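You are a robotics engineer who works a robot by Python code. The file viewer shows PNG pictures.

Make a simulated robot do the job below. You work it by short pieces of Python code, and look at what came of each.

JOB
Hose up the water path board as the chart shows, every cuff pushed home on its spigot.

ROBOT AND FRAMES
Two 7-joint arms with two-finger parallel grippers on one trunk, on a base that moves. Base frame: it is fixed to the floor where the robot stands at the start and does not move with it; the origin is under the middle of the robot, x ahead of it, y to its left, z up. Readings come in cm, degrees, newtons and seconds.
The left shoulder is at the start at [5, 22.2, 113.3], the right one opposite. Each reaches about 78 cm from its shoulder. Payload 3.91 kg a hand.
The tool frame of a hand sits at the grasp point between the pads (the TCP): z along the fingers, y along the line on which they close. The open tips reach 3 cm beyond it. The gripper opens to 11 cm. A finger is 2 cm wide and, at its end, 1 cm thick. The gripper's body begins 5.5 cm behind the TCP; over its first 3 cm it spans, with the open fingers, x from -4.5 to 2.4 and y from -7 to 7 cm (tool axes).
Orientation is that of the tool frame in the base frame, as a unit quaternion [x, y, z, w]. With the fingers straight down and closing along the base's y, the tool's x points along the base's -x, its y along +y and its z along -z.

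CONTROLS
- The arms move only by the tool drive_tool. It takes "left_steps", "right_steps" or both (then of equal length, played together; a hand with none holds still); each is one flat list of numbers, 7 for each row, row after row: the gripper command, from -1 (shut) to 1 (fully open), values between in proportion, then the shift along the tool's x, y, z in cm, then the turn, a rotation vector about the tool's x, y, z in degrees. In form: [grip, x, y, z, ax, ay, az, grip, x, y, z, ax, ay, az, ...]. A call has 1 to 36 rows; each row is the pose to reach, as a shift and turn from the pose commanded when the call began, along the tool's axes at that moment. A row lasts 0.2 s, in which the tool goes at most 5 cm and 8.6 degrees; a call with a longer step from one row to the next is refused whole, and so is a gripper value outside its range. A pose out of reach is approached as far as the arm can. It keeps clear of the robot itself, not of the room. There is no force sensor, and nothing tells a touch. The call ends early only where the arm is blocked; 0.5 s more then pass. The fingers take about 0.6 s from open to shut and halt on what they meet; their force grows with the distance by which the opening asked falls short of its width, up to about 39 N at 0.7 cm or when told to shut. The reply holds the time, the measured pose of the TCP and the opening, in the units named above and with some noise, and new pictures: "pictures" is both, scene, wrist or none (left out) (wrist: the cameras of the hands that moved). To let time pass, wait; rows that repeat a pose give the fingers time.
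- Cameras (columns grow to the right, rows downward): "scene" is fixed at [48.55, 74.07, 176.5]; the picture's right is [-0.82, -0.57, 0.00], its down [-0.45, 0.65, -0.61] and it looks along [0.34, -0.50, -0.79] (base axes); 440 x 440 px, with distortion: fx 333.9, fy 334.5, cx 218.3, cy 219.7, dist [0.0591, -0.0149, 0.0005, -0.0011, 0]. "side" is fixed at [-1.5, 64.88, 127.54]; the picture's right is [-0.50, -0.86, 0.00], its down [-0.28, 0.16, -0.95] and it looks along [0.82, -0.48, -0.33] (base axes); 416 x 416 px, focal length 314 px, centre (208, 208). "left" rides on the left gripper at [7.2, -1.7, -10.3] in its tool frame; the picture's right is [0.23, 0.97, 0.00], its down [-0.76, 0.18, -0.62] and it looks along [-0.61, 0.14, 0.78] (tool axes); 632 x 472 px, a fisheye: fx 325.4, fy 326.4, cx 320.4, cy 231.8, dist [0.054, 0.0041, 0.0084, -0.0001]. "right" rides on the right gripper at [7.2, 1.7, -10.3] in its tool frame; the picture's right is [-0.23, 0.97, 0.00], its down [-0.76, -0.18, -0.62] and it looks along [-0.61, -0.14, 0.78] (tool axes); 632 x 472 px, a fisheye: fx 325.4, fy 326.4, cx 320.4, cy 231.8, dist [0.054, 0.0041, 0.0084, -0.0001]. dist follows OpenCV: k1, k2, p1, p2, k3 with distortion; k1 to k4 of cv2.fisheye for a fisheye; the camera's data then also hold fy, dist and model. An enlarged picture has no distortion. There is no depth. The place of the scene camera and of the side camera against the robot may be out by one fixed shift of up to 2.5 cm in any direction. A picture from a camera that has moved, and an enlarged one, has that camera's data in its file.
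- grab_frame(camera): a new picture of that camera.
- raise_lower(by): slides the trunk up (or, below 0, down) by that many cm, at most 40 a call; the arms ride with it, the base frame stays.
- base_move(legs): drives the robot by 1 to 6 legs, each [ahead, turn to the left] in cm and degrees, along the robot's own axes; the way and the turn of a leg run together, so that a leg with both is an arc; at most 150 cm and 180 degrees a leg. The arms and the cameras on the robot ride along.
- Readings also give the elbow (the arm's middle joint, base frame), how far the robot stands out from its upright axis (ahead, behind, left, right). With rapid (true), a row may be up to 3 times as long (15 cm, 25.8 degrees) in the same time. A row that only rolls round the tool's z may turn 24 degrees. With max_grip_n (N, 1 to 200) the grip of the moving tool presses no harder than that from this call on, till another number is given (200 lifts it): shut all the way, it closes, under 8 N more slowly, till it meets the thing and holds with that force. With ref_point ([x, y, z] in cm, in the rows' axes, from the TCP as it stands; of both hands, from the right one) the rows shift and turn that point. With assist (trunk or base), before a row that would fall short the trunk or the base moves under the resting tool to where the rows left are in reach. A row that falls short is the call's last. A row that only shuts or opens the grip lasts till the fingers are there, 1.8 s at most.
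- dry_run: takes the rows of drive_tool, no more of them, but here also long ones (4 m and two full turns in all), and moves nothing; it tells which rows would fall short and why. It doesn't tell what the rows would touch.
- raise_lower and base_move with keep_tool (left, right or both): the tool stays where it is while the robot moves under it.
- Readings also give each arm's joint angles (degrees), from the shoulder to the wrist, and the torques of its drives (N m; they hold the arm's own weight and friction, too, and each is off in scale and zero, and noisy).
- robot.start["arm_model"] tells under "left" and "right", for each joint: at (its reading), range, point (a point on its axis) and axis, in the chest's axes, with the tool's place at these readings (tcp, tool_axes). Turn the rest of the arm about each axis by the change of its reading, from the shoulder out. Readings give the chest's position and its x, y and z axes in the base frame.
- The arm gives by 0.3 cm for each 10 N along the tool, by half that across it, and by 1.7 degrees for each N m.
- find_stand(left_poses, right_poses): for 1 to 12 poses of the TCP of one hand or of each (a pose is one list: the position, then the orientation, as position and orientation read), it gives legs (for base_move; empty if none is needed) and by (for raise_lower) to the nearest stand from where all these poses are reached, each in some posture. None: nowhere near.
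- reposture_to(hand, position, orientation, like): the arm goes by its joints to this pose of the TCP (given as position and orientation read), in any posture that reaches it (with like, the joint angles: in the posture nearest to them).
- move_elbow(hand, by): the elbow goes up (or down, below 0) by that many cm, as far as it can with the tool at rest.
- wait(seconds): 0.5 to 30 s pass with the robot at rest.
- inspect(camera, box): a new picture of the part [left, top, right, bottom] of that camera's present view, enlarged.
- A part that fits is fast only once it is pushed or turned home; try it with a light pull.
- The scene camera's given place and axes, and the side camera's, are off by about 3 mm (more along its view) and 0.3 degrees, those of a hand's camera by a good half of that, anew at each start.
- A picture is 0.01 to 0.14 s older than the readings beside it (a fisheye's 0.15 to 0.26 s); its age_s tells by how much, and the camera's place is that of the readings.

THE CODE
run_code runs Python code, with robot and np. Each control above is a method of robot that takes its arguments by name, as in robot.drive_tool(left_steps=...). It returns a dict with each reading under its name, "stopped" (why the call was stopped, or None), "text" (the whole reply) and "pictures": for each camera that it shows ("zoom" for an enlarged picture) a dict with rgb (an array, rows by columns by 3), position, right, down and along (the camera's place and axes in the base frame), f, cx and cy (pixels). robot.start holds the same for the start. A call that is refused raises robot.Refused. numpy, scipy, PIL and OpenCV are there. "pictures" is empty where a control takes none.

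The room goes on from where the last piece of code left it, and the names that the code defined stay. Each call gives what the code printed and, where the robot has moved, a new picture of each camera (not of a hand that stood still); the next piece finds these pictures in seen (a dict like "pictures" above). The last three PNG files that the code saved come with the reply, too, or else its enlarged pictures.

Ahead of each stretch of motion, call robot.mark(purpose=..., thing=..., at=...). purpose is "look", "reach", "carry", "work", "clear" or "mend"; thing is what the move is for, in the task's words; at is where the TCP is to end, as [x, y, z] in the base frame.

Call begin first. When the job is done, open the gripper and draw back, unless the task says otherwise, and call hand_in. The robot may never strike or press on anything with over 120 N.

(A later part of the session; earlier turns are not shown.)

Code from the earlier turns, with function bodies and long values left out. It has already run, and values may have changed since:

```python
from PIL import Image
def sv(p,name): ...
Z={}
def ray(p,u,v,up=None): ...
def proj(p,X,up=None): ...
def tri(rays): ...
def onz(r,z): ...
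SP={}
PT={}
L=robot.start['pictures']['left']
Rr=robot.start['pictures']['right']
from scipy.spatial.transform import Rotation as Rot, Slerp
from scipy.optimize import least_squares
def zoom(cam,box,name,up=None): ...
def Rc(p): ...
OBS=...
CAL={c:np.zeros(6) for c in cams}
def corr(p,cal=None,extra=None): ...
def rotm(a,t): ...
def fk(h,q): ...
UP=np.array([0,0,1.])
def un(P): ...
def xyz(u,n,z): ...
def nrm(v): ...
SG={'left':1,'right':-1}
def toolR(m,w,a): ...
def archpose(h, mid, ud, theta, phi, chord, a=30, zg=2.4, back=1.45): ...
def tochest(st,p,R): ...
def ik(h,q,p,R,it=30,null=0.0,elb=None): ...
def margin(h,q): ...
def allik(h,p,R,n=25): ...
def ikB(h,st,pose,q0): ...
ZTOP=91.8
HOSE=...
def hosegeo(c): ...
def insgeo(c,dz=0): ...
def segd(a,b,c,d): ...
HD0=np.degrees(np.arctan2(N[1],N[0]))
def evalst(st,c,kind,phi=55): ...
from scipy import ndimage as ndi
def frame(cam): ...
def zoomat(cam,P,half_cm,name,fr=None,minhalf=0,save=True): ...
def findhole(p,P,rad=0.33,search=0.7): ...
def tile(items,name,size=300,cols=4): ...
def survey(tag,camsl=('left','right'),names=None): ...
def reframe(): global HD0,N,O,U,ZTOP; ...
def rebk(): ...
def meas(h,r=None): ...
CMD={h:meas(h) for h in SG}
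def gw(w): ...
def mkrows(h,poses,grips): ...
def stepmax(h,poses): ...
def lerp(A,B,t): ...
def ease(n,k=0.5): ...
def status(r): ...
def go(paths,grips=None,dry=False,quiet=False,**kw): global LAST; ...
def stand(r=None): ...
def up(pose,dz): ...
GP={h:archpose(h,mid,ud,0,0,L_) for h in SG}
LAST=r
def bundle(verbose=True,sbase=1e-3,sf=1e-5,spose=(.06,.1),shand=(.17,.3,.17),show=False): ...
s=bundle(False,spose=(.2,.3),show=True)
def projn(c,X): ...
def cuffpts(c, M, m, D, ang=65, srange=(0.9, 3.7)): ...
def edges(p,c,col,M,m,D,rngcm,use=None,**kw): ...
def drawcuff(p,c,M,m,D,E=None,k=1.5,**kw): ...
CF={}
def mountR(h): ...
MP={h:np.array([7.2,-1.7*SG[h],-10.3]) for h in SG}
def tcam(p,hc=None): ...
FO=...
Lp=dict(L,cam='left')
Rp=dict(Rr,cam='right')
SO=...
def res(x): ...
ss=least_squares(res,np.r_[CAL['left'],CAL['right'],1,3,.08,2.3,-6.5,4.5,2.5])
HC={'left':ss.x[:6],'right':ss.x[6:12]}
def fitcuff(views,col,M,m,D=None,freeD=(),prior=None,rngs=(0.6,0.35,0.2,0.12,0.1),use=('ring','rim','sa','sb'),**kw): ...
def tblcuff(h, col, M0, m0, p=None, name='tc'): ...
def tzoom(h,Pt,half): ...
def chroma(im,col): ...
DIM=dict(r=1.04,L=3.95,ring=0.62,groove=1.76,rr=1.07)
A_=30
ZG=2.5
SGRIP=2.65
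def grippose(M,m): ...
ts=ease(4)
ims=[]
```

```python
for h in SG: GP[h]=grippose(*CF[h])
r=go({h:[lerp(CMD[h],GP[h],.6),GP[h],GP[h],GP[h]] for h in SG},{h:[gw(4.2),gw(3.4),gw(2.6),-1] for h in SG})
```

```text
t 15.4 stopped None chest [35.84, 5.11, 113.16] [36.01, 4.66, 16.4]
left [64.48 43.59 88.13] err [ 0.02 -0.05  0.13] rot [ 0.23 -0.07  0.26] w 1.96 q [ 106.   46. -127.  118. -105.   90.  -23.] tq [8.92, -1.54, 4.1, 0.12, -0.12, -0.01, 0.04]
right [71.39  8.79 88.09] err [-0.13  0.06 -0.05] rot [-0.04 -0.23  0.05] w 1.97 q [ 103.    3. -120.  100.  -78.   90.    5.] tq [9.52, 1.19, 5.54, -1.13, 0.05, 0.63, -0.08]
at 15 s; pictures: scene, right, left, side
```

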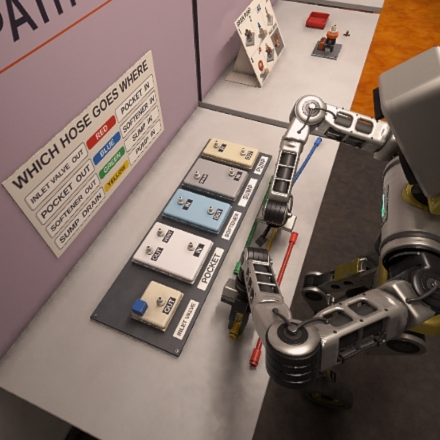

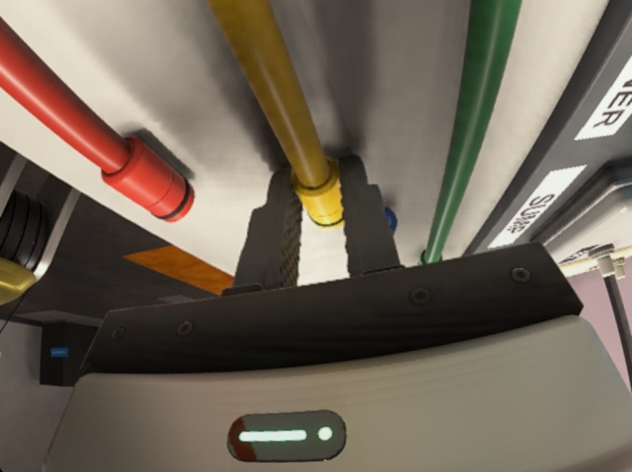

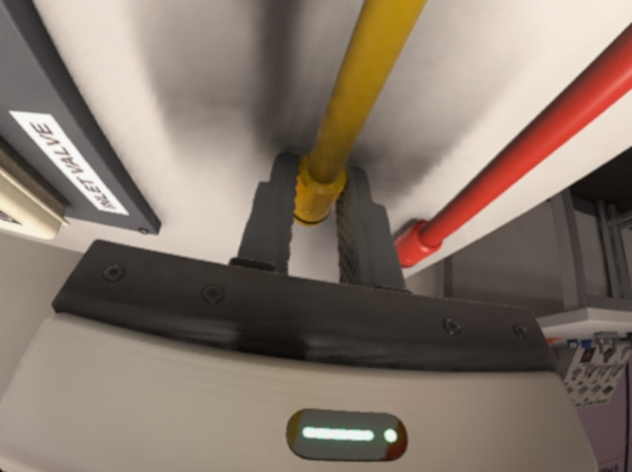

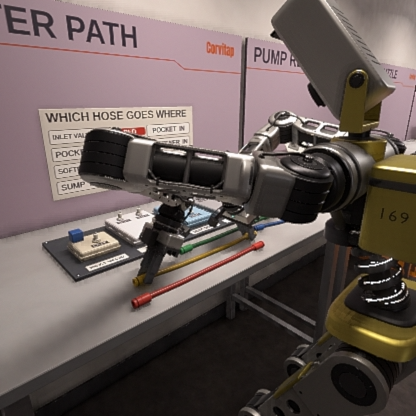

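```python
MT0=np.array([-np.cos(np.radians(A_)),0,np.sin(np.radians(A_))]); MM0=np.array([0,0,ZG])+MT0*SGRIP
ims=[];IH0={}
for h in SG:
    p=tzoom(h,MM0-MT0*2,2.6); IH0[h]=p; c=tcam(p)
    M,m,DD,Es,e,k=fitcuff([(p,c)],'yellow',MM0,MT0,prior=lambda M,m:[M[1]/.05,m[1]/.005,(m-MT0)[2]/.01],use=('ring','rim','groove'),ang=50,rngs=(.3,.2,.12,.1))
    print(h,M,MM0,m,e,k); ims.append(drawcuff(p,c,M,m,DD,Es[0][0],k=1,ang=50))
Image.fromarray(np.hstack(ims)).save('t.png')
ZCOL=ZTOP-1.7; CL=3.95; BACK=CL-SGRIP
def arch(h,mid,ud,th,ph,ch): return archpose(h,mid,ud,th,ph,ch,a=A_,zg=ZG,back=BACK)
def sstep(t): t=np.clip(t,0,1); return t*t*(3-2*t)
def carry(col,n,phi=52,hover=3.5,apex=None,start=None):
    # from the present (straight) grip to the hover over the spigots
    B={h:CMD[h][0]+CMD[h][1]@(np.array([0,0,ZG])-MT0*BACK) for h in SG}
    mid0=(B['left']+B['right'])/2; d=B['left']-B['right']; Lh=np.linalg.norm(d); ud0=nrm([d[0],d[1],0])
    mid1,ud1,ch1=insgeo(col,1.7+hover); P={h:[] for h in SG}
    off={h:(CMD[h][0]-arch(h,mid0,ud0,0,0,Lh)[0],Rot.from_matrix(CMD[h][1]@arch(h,mid0,ud0,0,0,Lh)[1].T).as_rotvec()) for h in SG}
    for t in np.arange(1,n+1)/n:
        tb=np.clip((t-0.03)/0.92,0,1); tb=0.6*tb+0.4*sstep(tb); th=90*tb; ph=phi*(0.5*sstep((t-0.15)/0.8)+0.5*np.clip((t-0.15)/0.8,0,1))
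        r_=np.radians(th); ch=Lh*np.sinc(r_/np.pi); ch+=(ch1-Lh*2/np.pi)*tb**2
        tr=sstep((t-0.12)/0.88); mid=mid0+(mid1-mid0)*tr; mid[2]=mid0[2]+(mid1[2]-mid0[2])*(1-(1-min(t/0.55,1))**2)+(apex or 0)*np.sin(np.pi*t)
        ud=nrm(ud0+(ud1-ud0)*tr)
        for h in SG:
            p,R=arch(h,mid,ud,th,ph,ch); k=1-sstep(t/0.4)
            P[h].append((p+off[h][0]*k,Rot.from_rotvec(off[h][1]*k).as_matrix()@R))
    return P
def simpath(P,st=None,q0=None,every=4,show=True):
    st=st or stand(); out={}
    for h in P:
        q=np.array((q0 or {}).get(h,LAST[h+'_joint angles']),float); ms=[]
        for i,pose in enumerate(P[h]):
            q,e,J=ik(h,q,*tochest(st,*pose),it=8,null=0.15); ms.append(margin(h,q) if e<.5 else -e)
            if show and(i%every==every-1): print(h,i,np.round(q),round(e,1),J[3].round())
        out[h]=(round(min(ms)),q)
    return out
print('stand',stand(),un(np.array([*stand()[:2],0])),HD0)
P=carry('yellow',26); print(simpath(P)); go(P,dry=True)
```

```text
left [-2.54  0.03  4.11] [-2.29  0.    3.82] [-0.86  0.    0.51] 0.006432511984679767 49
right [-2.5  -0.02  4.02] [-2.29  0.    3.82] [-0.86 -0.    0.5 ] 0.0072356908325181156 50
stand (35.84, 5.11, np.float64(16.296416505225952), 113.16) [-16.46 -57.22   0.  ] 11.902701370531599
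left 3 [ 109.   56. -115.  120.  -97.   95.  -33.] 0.0 [22. 46.  5.]
left 7 [ 109.   57. -104.  116.  -89.   88.  -33.] 0.0 [22. 46.  5.]
left 11 [102.  49. -96. 108. -89.  73. -24.] 0.0 [26. 43.  4.]
left 15 [ 93.  33. -91.  94. -98.  56.  -7.] 0.0 [31. 37.  2.]
left 19 [  87.   14.  -88.   74. -111.   42.   10.] 0.0 [34. 28. -2.]
left 23 [  84.   -3.  -87.   51. -116.   31.   20.] 0.0 [34. 19. -3.]
right 3 [ 110.   13. -113.  107.  -74.   89.    2.] 0.0 [ 33. -27.   9.]
right 7 [ 114.   32. -109.  116.  -81.   82.   -1.] 0.0 [ 29. -36.  10.]
right 11 [ 108.   54. -101.  116.  -90.   73.  -12.] 0.0 [ 23. -45.   5.]
right 15 [ 95.  66. -92. 103. -89.  56. -24.] 0.0 [ 19. -49.   1.]
right 19 [ 83.  65. -83.  84. -74.  43. -37.] 0.0 [ 19. -48.  -1.]
right 23 [ 75.  60. -75.  70. -62.  38. -44.] 0.0 [ 21. -47.  -4.]
{'left': (17, array([  83.61,   -5.88,  -87.9 ,   46.11, -113.7 ,   29.03,   19.96])), 'right': (24, array([ 74.05,  59.  , -73.27,  67.22, -60.65,  38.83, -45.32]))}
{'left': array([3.4, 5.5]), 'right': array([2.7, 5.5])}
every row is in reach
at 15 s; pictures: scene, side, t.png
```

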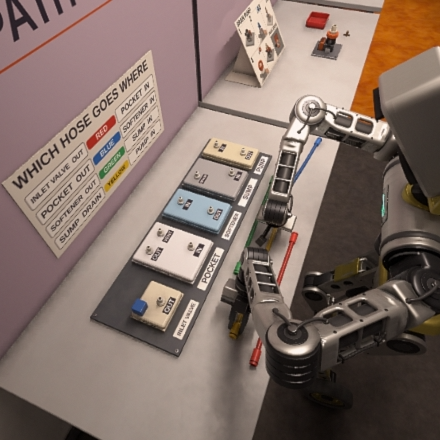

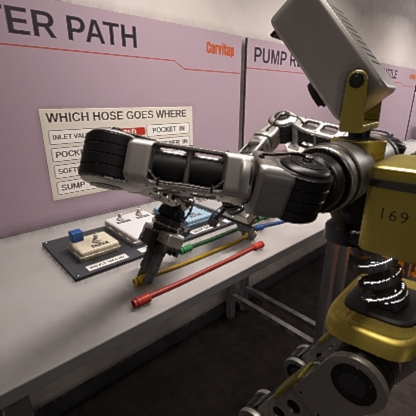

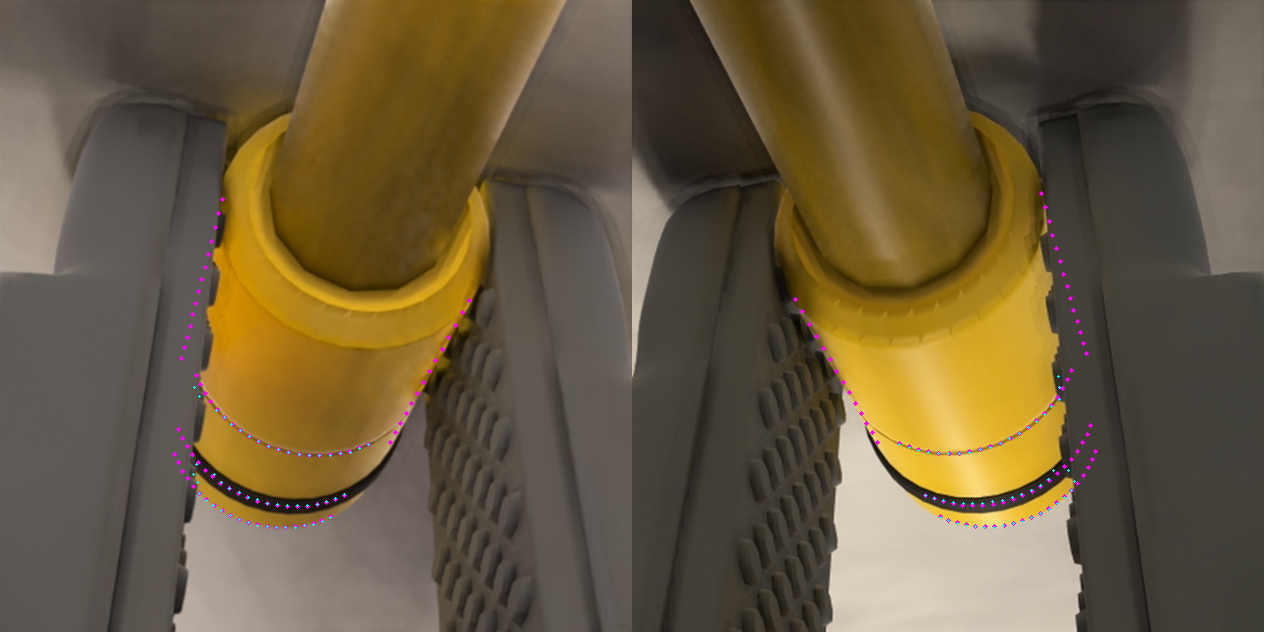

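```python
robot.mark(purpose='carry',thing='yellow hose to SUMP DRAIN and PUMP IN',at=[round(float(v),1) for v in P['right'][-1][0]])
r=go({h:P[h][:12] for h in SG})
```

```text
t 18.3 stopped None chest [35.85, 5.23, 113.52] [36.01, 4.66, 16.4]
left [ 77.11  33.64 100.01] err [ 0.19 -0.08 -0.22] rot [-0.03 -0.04  0.26] w 1.96 q [ 110.   47. -107.  107.  -85.   66.  -24.] tq [10.71, -1.13, 6.24, -0.92, -0.15, -0.46, 0.0]
right [ 83.69  -0.05 100.33] err [-0.1  -0.17  0.1 ] rot [ 0.5  -0.25 -0.03] w 1.97 q [ 113.   54. -108.  117.  -89.   69.  -12.] tq [8.73, -2.51, 6.73, -1.16, -0.24, -0.34, 0.01]
at 18 s; pictures: scene, right, left, side
```

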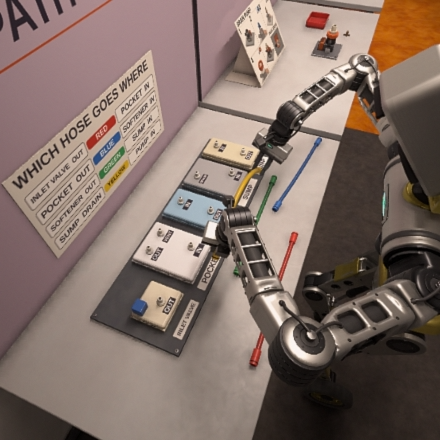

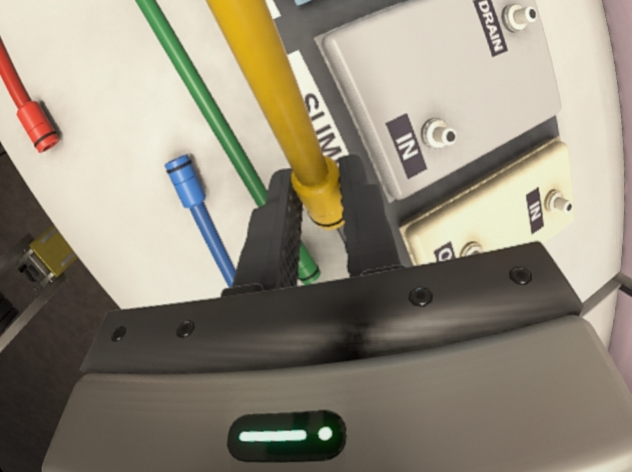

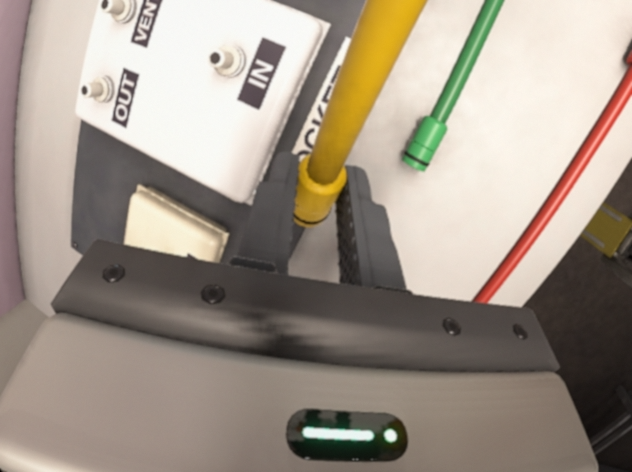

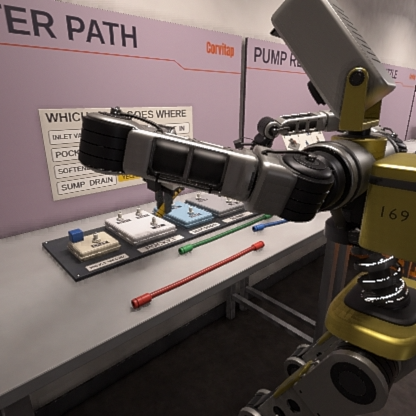

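```python
F=survey('v3',('left','right'))
rest={h:[up(p,1.0*sstep((i+1)/14)) for i,p in enumerate(P[h][12:])] for h in SG}
r=go(rest)
```

```text
left pocket_out off cm [-0.2  -0.29] 0.48 173
left pocket_vent off cm [-0.3  -0.52] 0.56 180
left pocket_in off cm [ 0.02 -0.31] 0.55 168
right sump_drain off cm [-0.28 -0.08] 0.54 165
right sump_in off cm [-0.38  0.1 ] 0.48 172
right pump_in off cm [-0.14  0.13] 0.38 166
right pump_out off cm [ 0.16 -0.55] 0.83 73
t 21.6 stopped None chest [35.93, 5.2, 113.03] [36.01, 4.66, 16.4]
left [103.19   8.79 100.02] err [ 0.03  0.04 -0.01] rot [ 0.24 -0.19  0.03] w 1.96 q [  89.   -6.  -97.   47. -106.   26.   23.] tq [15.44, -0.59, 4.89, 0.17, -0.14, -0.92, 0.06]
right [107.19 -11.6  100.05] err [-0.22 -0.04  0.02] rot [ 0.17 -0.35  0.31] w 1.97 q [ 87.  60. -92.  68. -48.  35. -50.] tq [10.52, 0.34, 7.14, 0.18, 0.3, -0.88, 0.01]
at 22 s; pictures: scene, right, left, side, v3.png
```

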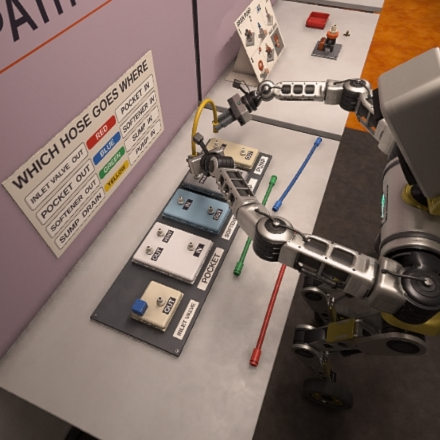

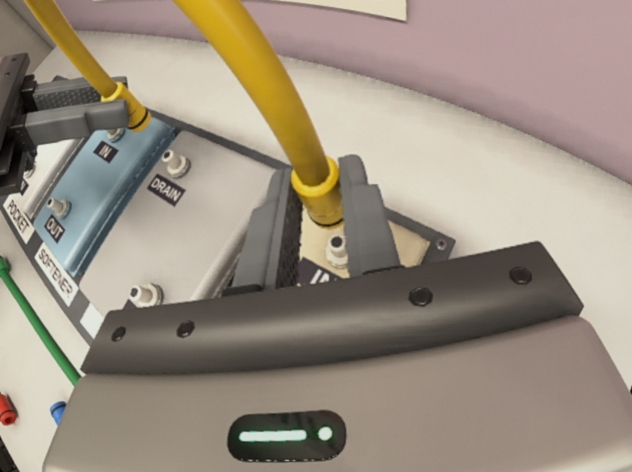

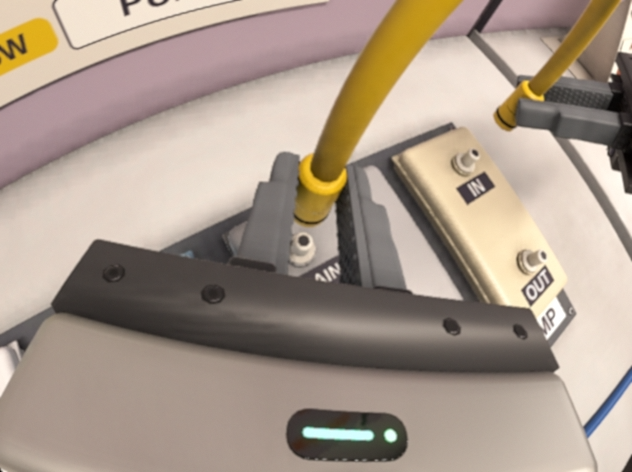

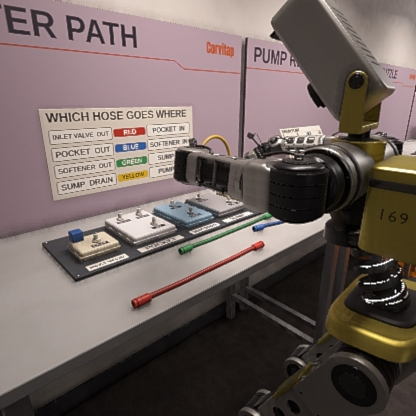

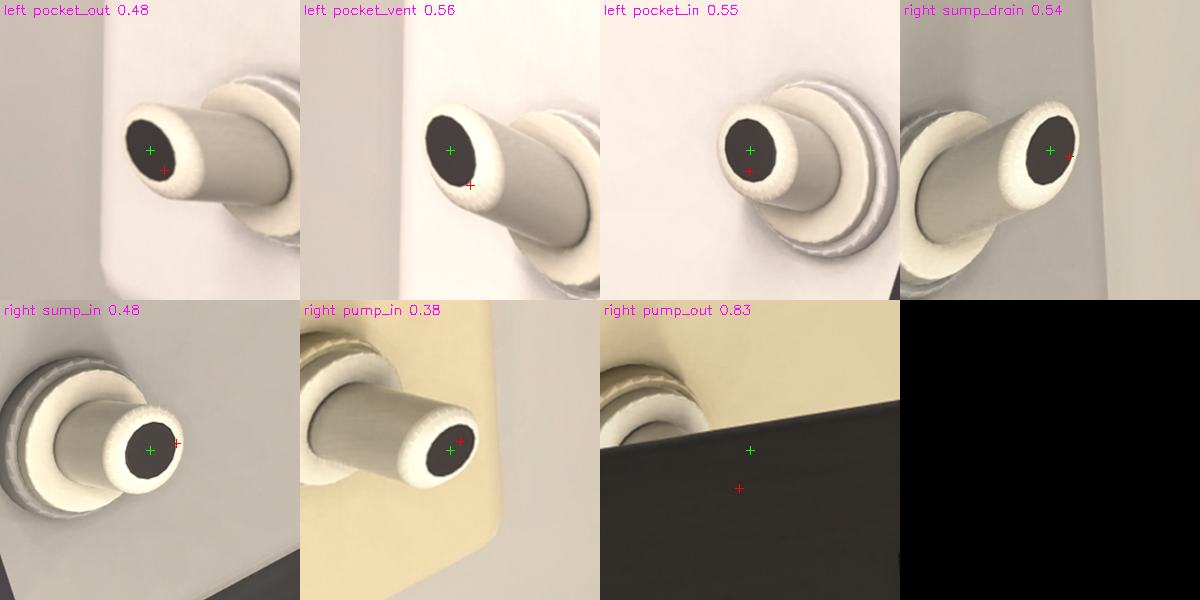

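```python
for key in F:
    if key!=('right','pump_out'): OBS[key[1]].append(F[key])
F=survey('v4',('left','right'))
```

```text
left soft_in off cm [ 0.14 -0.76] 0.72 79
left sump_drain off cm [0.42 0.11] 0.46 136
left sump_in off cm [-0.36 -0.61] 0.78 81
left pump_in off cm [0.45 0.09] 0.35 131
left pump_out off cm [0.44 0.13] 0.39 147
right pocket_out off cm [0.1  0.27] 0.75 27
right pocket_vent off cm [0.16 0.8 ] 0.19 35
right soft_out off cm [-0.49  0.42] 0.33 126
right sump_drain off cm [-0.43  0.34] 0.36 144
right sump_in off cm [-0.42  0.39] 0.43 151
right pump_in off cm [-0.34  0.29] 0.47 128
at 22 s; pictures: v4.png
```

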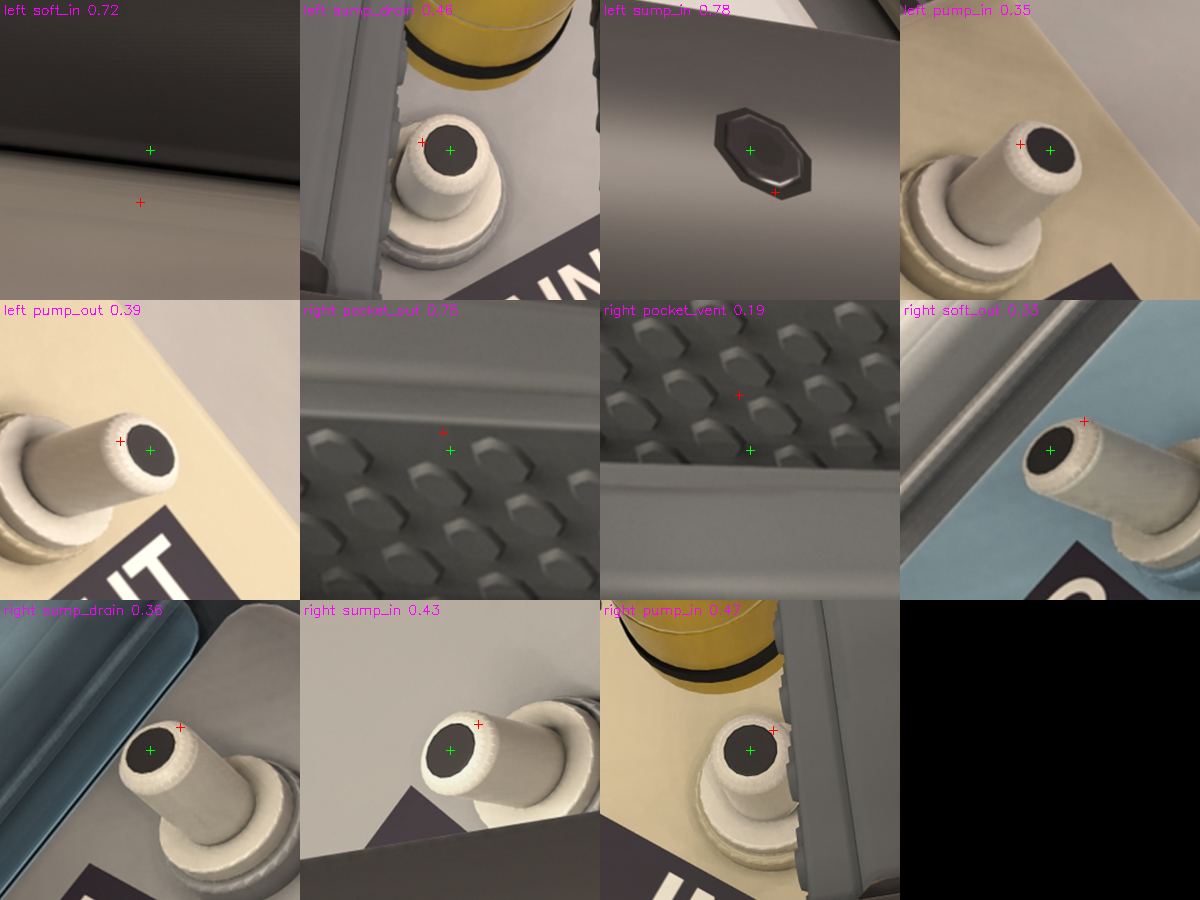

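```python
def good(F): return {k:v for k,v in F.items() if k in GOOD}
for key in [('left','sump_drain'),('left','pump_in'),('left','pump_out'),('right','soft_out'),('right','sump_drain'),('right','sump_in'),('right','pump_in')]: OBS[key[1]].append(F[key])
s=bundle(False,spose=(.2,.3),show=True); reframe()
for k,v in s.ex.items(): print(k,v)
for k in SP: print(k,PT[k],un(PT[k]))
keyof=lambda p:(p['cam'],)+tuple(float(v) for v in p['position'])
EX={h:s.ex[keyof(frame(h))] for h in SG}
def toolfromcam(h,fr,ex):
    c=corr(fr,extra=ex); t=tcam(fr); Rw=np.array([c['right'],c['down'],c['along']]).T; Rt=np.array([t['right'],t['down'],t['along']]).T
    R=Rw@Rt.T; return c['position']-R@t['position'],R
def zoomc(cam,P,half,ex,fr=None):
    fr=fr or frame(cam); c=corr(fr,extra=ex); uv=proj(c,P); hp=max(half/np.linalg.norm(P-c['position'])*fr['f'],40); H,W=fr['rgb'].shape[:2]
    box=[max(0,uv[0]-hp),max(0,uv[1]-hp),min(W,uv[0]+hp),min(H,uv[1]+hp)]
    p=robot.inspect(camera=cam,box=[int(round(b)) for b in box])['pictures']['zoom']; p['cam']=cam; p['up']=1; return p,corr(p,extra=ex)
OTH={'left':'right','right':'left'}
TW={h:toolfromcam(h,frame(h),EX[h]) for h in SG}; ims=[]
for h in SG:
    pt,Rt=TW[h]; M0=pt+Rt@MM0; m0=Rt@MT0
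    views=[zoomc(cam,M0-m0*1.8,2.8,EX[cam]) for cam in(h,OTH[h])]
    M,m,DD,Es,e,k=fitcuff(views,'yellow',M0,m0,prior=lambda M,m:[(Rt.T@m)[1]/.02],use=('ring','rim','groove'),ang=50,rngs=(.35,.2,.12,.1))
    S=PT[HOSE['yellow'][0 if h=='left' else 1]]
    print(h,'tool err',pt-CMD[h][0],np.degrees(Rot.from_matrix(Rt@CMD[h][1].T).as_rotvec()),'| M-S',M-S,'m',m,'in tool',Rt.T@(M-pt),Rt.T@m,e,k)
    ims.append(np.hstack([drawcuff(*v,M,m,DD,E[0],k=1,ang=50) for v,E in zip(views,Es)]))
Image.fromarray(np.vstack(ims)).save('t.png')
```

```text
cost 46.7 dof 143 fg [0.97 2.96] base [-0. -0. -0.] fs% [ 0.  0. -0.  0.] [(('ls4', 'd3'), -2.7), (('left', 60.35, 39.49, 130.34), -2.5), (('ls4', 'r2'), -2.2), (('left', 68.99, 33.03, 111.84), -2.1), (('left', 60.35, 39.49, 130.34), -1.6)]
{'scene': array([-0.1 ,  0.03,  0.36,  0.02, -0.15,  0.11]), 'side': array([ 0.04, -0.06, -0.2 , -0.  ,  0.08,  0.02]), 'left': array([ 0.13, -0.13, -0.01, -0.01, -0.05,  0.09]), 'right': array([ 0.12, -0.11, -0.15,  0.08, -0.05,  0.11]), 'shift': array([ 1.04,  0.01, -0.69])}
[84.44 51.55 91.77] [108.54  -9.9   91.77] [74.41 55.64 86.22] 65.03970964292657
('left', 32.95, 26.11, 130.65) [ 0.07  0.04  0.02  0.02 -0.11 -0.02]
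('left', 60.35, 39.49, 130.34) [-0.49 -0.11  0.22 -0.2  -0.02 -0.49]
('left', 68.99, 33.03, 111.84) [-0.03 -0.23 -0.16 -0.63 -0.16  0.21]
('left', 69.06, 33.11, 98.85) [-0.02  0.1   0.12  0.21 -0.    0.05]
('left', 77.96, 28.91, 111.99) [-0.    0.14 -0.2   0.29  0.28 -0.1 ]
('left', 99.13, 12.55, 111.4) [ 0.01  0.24  0.05  0.09 -0.01  0.04]
('right', 68.23, 11.86, 125.18) [-0.21 -0.22  0.11  0.09  0.19 -0.43]
('right', 71.5, 19.57, 98.82) [ 0.05 -0.04  0.07 -0.14  0.33  0.19]
('right', 82.37, 4.69, 112.2) [ 0.3  -0.09 -0.12  0.13  0.04 -0.15]
('right', 105.12, -16.72, 111.37) [ 0.07  0.01  0.05  0.02 -0.05 -0.23]
valve_out [84.44 51.55 91.77] [19.01  0.07 91.77]
pocket_out [97.85 41.08 91.77] [ 6.02 11.06 91.77]
pocket_vent [99.31 34.21 91.77] [-1.01 11.08 91.77]
pocket_in [88.26 32.93 91.77] [ 0.    0.   91.77]
soft_in [102.2   20.49  91.77] [-15.03  11.09  91.77]
soft_out [91.42 18.24 91.77] [-15.02   0.08  91.77]
sump_drain [104.85   7.75  91.77] [-28.05  11.08  91.77]
sump_in [95.3  -0.39 91.77] [-34.06   0.06  91.77]
pump_in [108.54  -9.9   91.77] [-46.08  11.07  91.77]
pump_out [ 97.76 -12.11  91.77] [-46.03   0.06  91.77]
left tool err [0.13 0.21 0.08] [ 0.31 -0.25 -0.01] | M-S [0.69 0.08 4.37] m [ 0.16 -0.05 -0.99] in tool [-2.18  0.04  4.16] [-0.77 -0.02  0.63] 0.01190290750257561 62
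right tool err [ 0.06 -0.05  0.08] [ 0.14 -0.43 -0.01] | M-S [0.49 0.2  4.52] m [ 0.14  0.07 -0.99] in tool [-2.1  -0.05  4.03] [-0.79  0.06  0.61] 0.013331515660964388 56
at 22 s; pictures: t.png
```

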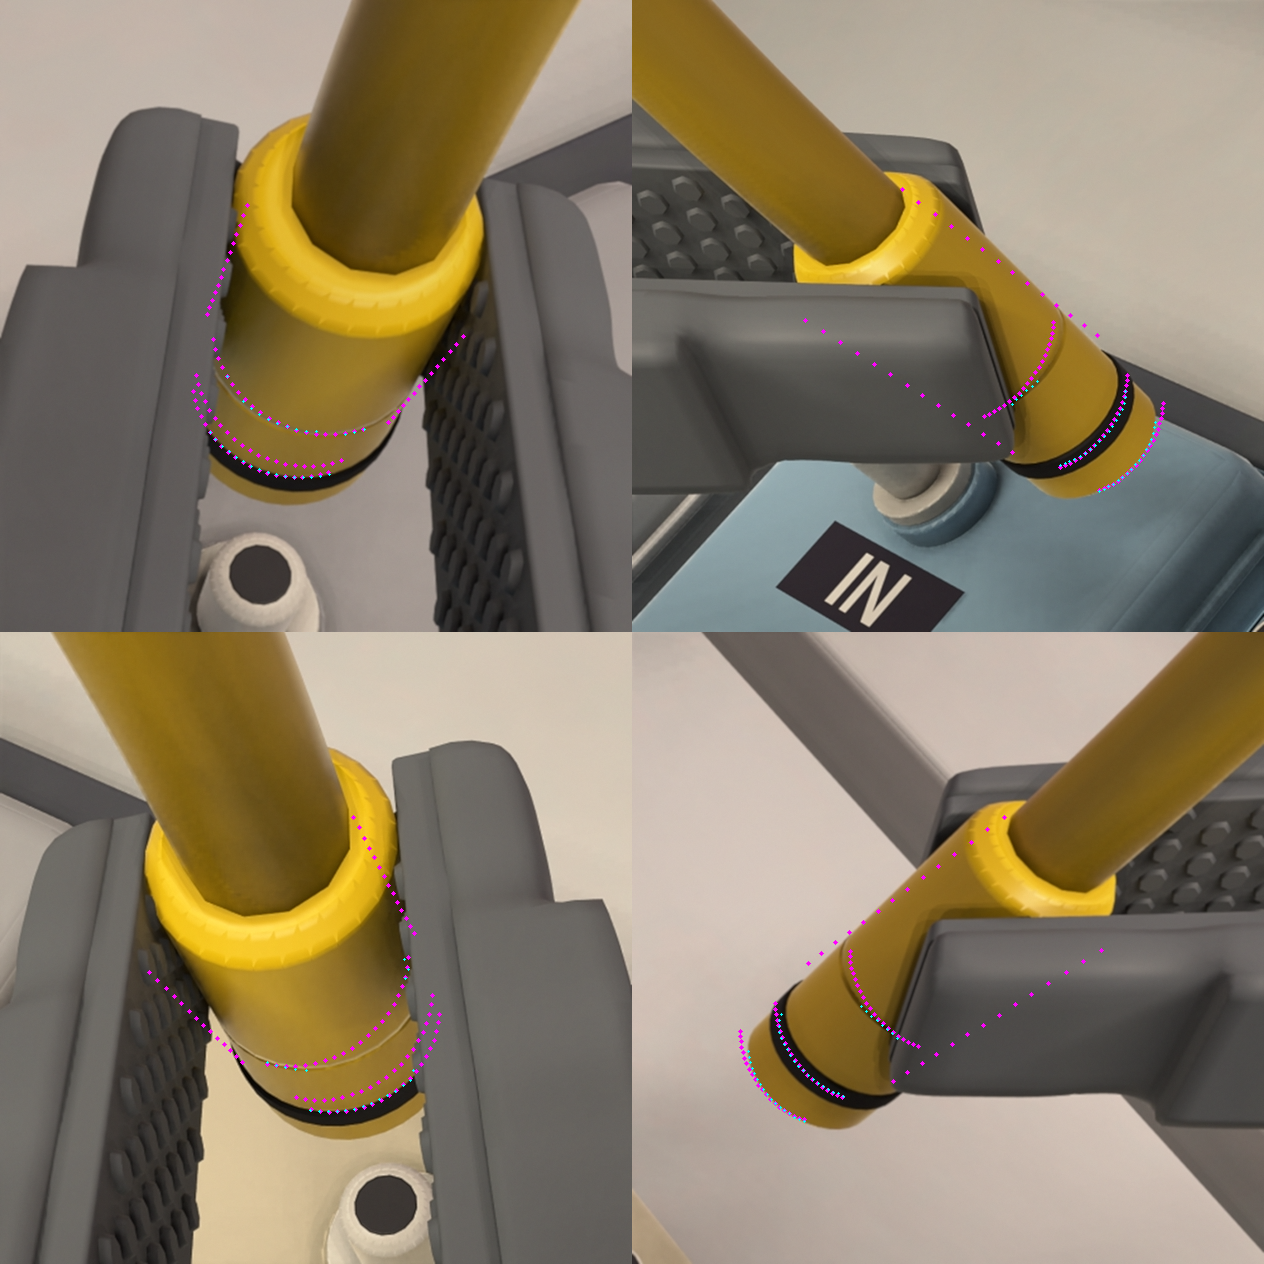

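```python
def edges(p,c,col,M,m,D,rngcm,use=None,**kw):
    if '_g' not in p:
        p['_g']=np.log(ndi.gaussian_filter(np.asarray(p['rgb'],float).max(2),0.8)+8); p['_ch']={}
    if col not in p['_ch']: p['_ch'][col]=ndi.gaussian_filter(chroma(p['rgb'],col),0.8)
    g=p['_g']; ch=p['_ch'][col]
    sc_=c['f']/((M-c['position'])@c['along']); out={}
    t=np.arange(-rngcm*sc_,rngcm*sc_+.01,0.5); H,W=g.shape
    ctr=projn(c,M-m*2)[0]; fs=np.clip(np.linalg.norm(projn(c,M)[0]-projn(c,M-m*.5)[0])/(.5*sc_),.35,1.3)
    for nm,(P,P2) in cuffpts(c,M,m,D,**kw).items():
        if use and nm not in use: continue
        a=projn(c,P);tg=projn(c,P2)-a; tg/=np.linalg.norm(tg,axis=1)[:,None]; nn=np.c_[-tg[:,1],tg[:,0]]
        ref=ctr if nm[0]=='s' else projn(c,M-m*(D.get(nm,0)+.3))[0]
        nn*=np.sign(((a-ref)*nn).sum(1))[:,None]
        def smp(im,off):
            q=a[:,None,:]+nn[:,None,:]*(t+off)[None,:,None]; return ndi.map_coordinates(im,[q[...,1],q[...,0]],order=1,mode='nearest')
        if nm=='ring':
            w=(0.16*fs+0.04)*sc_; resp=np.minimum(smp(g,w),smp(g,-w))-(smp(g,0)+smp(g,w*.3)+smp(g,-w*.3))/3
            resp=resp*(smp(ch,-w*1.2)>0.04)
            resp=ndi.gaussian_filter1d(resp,max(1,0.1*fs*sc_),axis=1); thr=0.2
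        elif nm=='groove':
            w=max(2.5,0.05*sc_); A,B,C=smp(g,w),smp(g,-w),smp(g,0); resp=np.maximum(np.minimum(A,B)-C,C-np.maximum(A,B))*(smp(ch,w*1.5)>0.05)*(smp(ch,-w*1.5)>0.05); thr=0.02
        else:
            w=max(1.5,0.025*sc_); resp=smp(ch,-w)-smp(ch,w); thr=0.035
            if nm=='rim': resp=resp*(smp(g,2*w)>smp(g,-2*w)-0.35)*(smp(g,2*w)>np.log(60))
        i=resp.argmax(1); ok=(resp.max(1)>thr)&(i>0)&(i<len(t)-1)&(a[:,0]>2)&(a[:,0]<W-3)&(a[:,1]>2)&(a[:,1]<H-3)
        out[nm]=(a+nn*t[i][:,None],nn,ok)
    return out,sc_
def stereo(col,EX,hands=('left','right'),name='t.png',init=None):
    ims=[]; out={}
    for h in hands:
        pt,Rt=toolfromcam(h,frame(h),EX[h]); Mt,mt=(init or {}).get(h,(MM0,MT0)); M0=pt+Rt@Mt; m0=Rt@mt
        views=[zoomc(cam,M0-m0*1.2,3.0,EX[cam]) for cam in(h,OTH[h])]
        pr=lambda M,m:np.r_[(Rt.T@m)[1]/.01,(Rt.T@(M-pt))[1]/.1,np.cross(m,m0)/.04]
        M,m,DD,Es,e,k=fitcuff(views,col,M0,m0,prior=pr,use=('ring','rim','groove'),ang=70,rngs=(.25,.16,.12,.08))
        S=PT[HOSE[col][0 if h=='left' else 1]]
        print(h,'tool err',pt-CMD[h][0],np.degrees(Rot.from_matrix(Rt@CMD[h][1].T).as_rotvec()),'| M-S',M-S,'m',m,'in tool',Rt.T@(M-pt),Rt.T@m,round(e,3),k)
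        out[h]=dict(M=M,m=m,S=S,Mt=Rt.T@(M-pt),mt=Rt.T@m,tool=(pt,Rt))
        ims.append(np.hstack([drawcuff(*v,M,m,DD,E[0],k=1,ang=70) for v,E in zip(views,Es)]))
    Image.fromarray(np.vstack(ims)).save(name); return out
ST=stereo('yellow',EX)
```

```text
left tool err [0.13 0.21 0.08] [ 0.31 -0.25 -0.01] | M-S [0.4  0.27 4.3 ] m [-0.    0.01 -1.  ] in tool [-2.41  0.    3.89] [-0.87 -0.    0.49] 0.006 93
right tool err [ 0.06 -0.05  0.08] [ 0.14 -0.43 -0.01] | M-S [ 0.34 -0.09  4.4 ] m [ 0.02 -0.01 -1.  ] in tool [-2.37  0.01  3.81] [-0.87  0.01  0.5 ] 0.006 89
at 22 s; pictures: t.png
```

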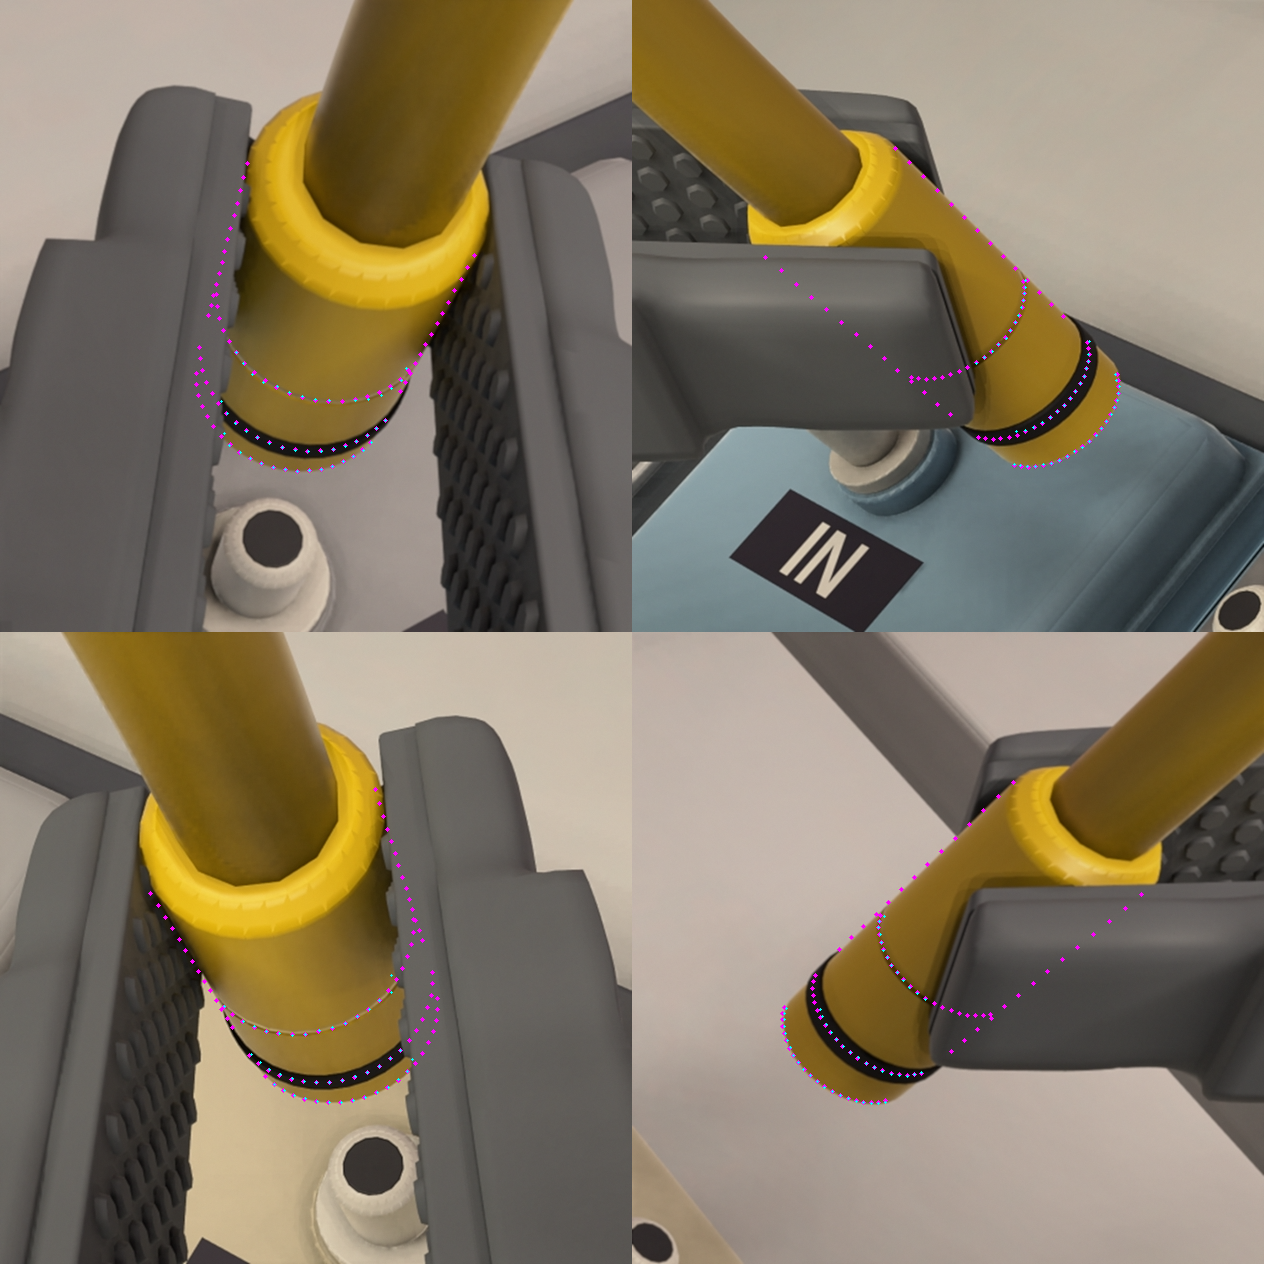

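```python
def aim(h,st,gap,rot=True):
    # commanded pose that puts the mouth 'gap' above the spigot top, upright
    p,R=CMD[h]; Mc=p+R@st['Mt']; dR=Rot.from_rotvec(np.cross(st['m'],-UP)*(1 if rot else 0)).as_matrix()
    Rn=dR@R; return Mc+(st['S']+UP*gap-st['M'])-Rn@st['Mt'],Rn
def holes(cam,names,ex=None,minc=90):
    fr=frame(cam); ex=np.zeros(6) if ex is None else ex; ob=[]
    for k in names:
        uv=proj(corr(fr,extra=ex),PT[k])
        if not(8<uv[0]<624 and 8<uv[1]<464): continue
        p,c=zoomc(cam,PT[k],2.5,ex,fr); q=dict(p); 
        f=findhole(p,PT[k]-ex[:3],search=0.8)
        if f is None or f[2]<minc or not 0.25<f[1]<0.62: continue
        ob.append((k,p,f[0],f[3]))
    return fr,ob
def pnp(cam,names,ex0=None,sig=(.25,.25),tag=None,minc=90):
    ex0=np.zeros(6) if ex0 is None else ex0; fr,ob=holes(cam,names,ex0,minc)
    def res(x,raw=False):
        r=np.array([(proj(corr(p,extra=x),PT[k])-uv)/s_ for k,p,uv,s_ in ob]).ravel()
        if raw: return r
        return np.r_[np.sign(r)*np.sqrt(np.log1p((r/.04)**2))*2.5,(x-ex0)/np.repeat(sig,3)]
    x=least_squares(lambda x:np.r_[res(x,True)/.1,(x-ex0)/np.repeat(sig,3)],ex0).x
    x=least_squares(res,x).x; r=res(x,True).reshape(-1,2)
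    print(cam,'pnp',x,{o[0]:round(float(np.linalg.norm(e)),2) for o,e in zip(ob,r)})
    return x,[(p,[(uv,(0,255,0)),(proj(corr(p,extra=x),PT[k]),(255,0,0))],f'{cam} {k}',uv,2.2*s_) for k,p,uv,s_ in ob]
robot.mark(purpose='carry',thing='yellow hose cuffs onto SUMP DRAIN and PUMP IN',at=[round(float(v),1) for v in aim('right',ST['right'],0)[0]])
T={h:aim(h,ST[h],1.3,rot=False) for h in SG}
r=go({h:[lerp(CMD[h],T[h],t) for t in ease(4)] for h in SG})
it=[]
for h,nm in(('left',['pump_in','pump_out']),('right',['sump_drain','sump_in','soft_out','pocket_in'])):
    EX[h],i=pnp(h,nm,EX[h],sig=(.12,.15)); it+=i
tile(it,'h.png')
ST=stereo('yellow',EX,init={h:(ST[h]['Mt'],ST[h]['mt']) for h in SG})
```

```text
t 22.9 stopped None chest [35.93, 5.2, 113.03] [36.01, 4.67, 16.4]
left [102.87   8.51  96.95] err [ 0.11  0.04 -0.08] rot [-0.03  0.04  0.12] w 1.96 q [  86.   -6.  -99.   46. -110.   24.   26.] tq [15.12, -1.23, 5.07, -0.48, -0.06, -0.74, -0.02]
right [106.98 -11.58  96.99] err [-0.09 -0.11  0.06] rot [ 0.08 -0.39  0.25] w 1.97 q [ 82.  60. -90.  68. -46.  32. -54.] tq [10.22, 0.58, 7.21, 0.14, 0.34, -0.61, -0.02]
left pnp [ 0.11  0.11  0.04  0.07 -0.26 -0.05] {'pump_in': 0.02, 'pump_out': 0.01}
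right pnp [ 0.23 -0.01 -0.01  0.07 -0.12 -0.2 ] {'sump_in': 0.01, 'soft_out': 0.0}
left tool err [0.24 0.06 0.09] [ 0.06 -0.16 -0.09] | M-S [ 0.1  -0.15  1.33] m [ 0.01  0.02 -1.  ] in tool [-2.4  -0.01  3.88] [-0.87 -0.02  0.5 ] 0.012 79
right tool err [ 0.09 -0.08  0.06] [ 0.09 -0.44 -0.11] | M-S [ 0.03 -0.09  1.35] m [ 0.   -0.02 -1.  ] in tool [-2.32  0.05  3.75] [-0.87  0.01  0.48] 0.01 81
at 23 s; pictures: scene, right, left, side, h.png, t.png
```

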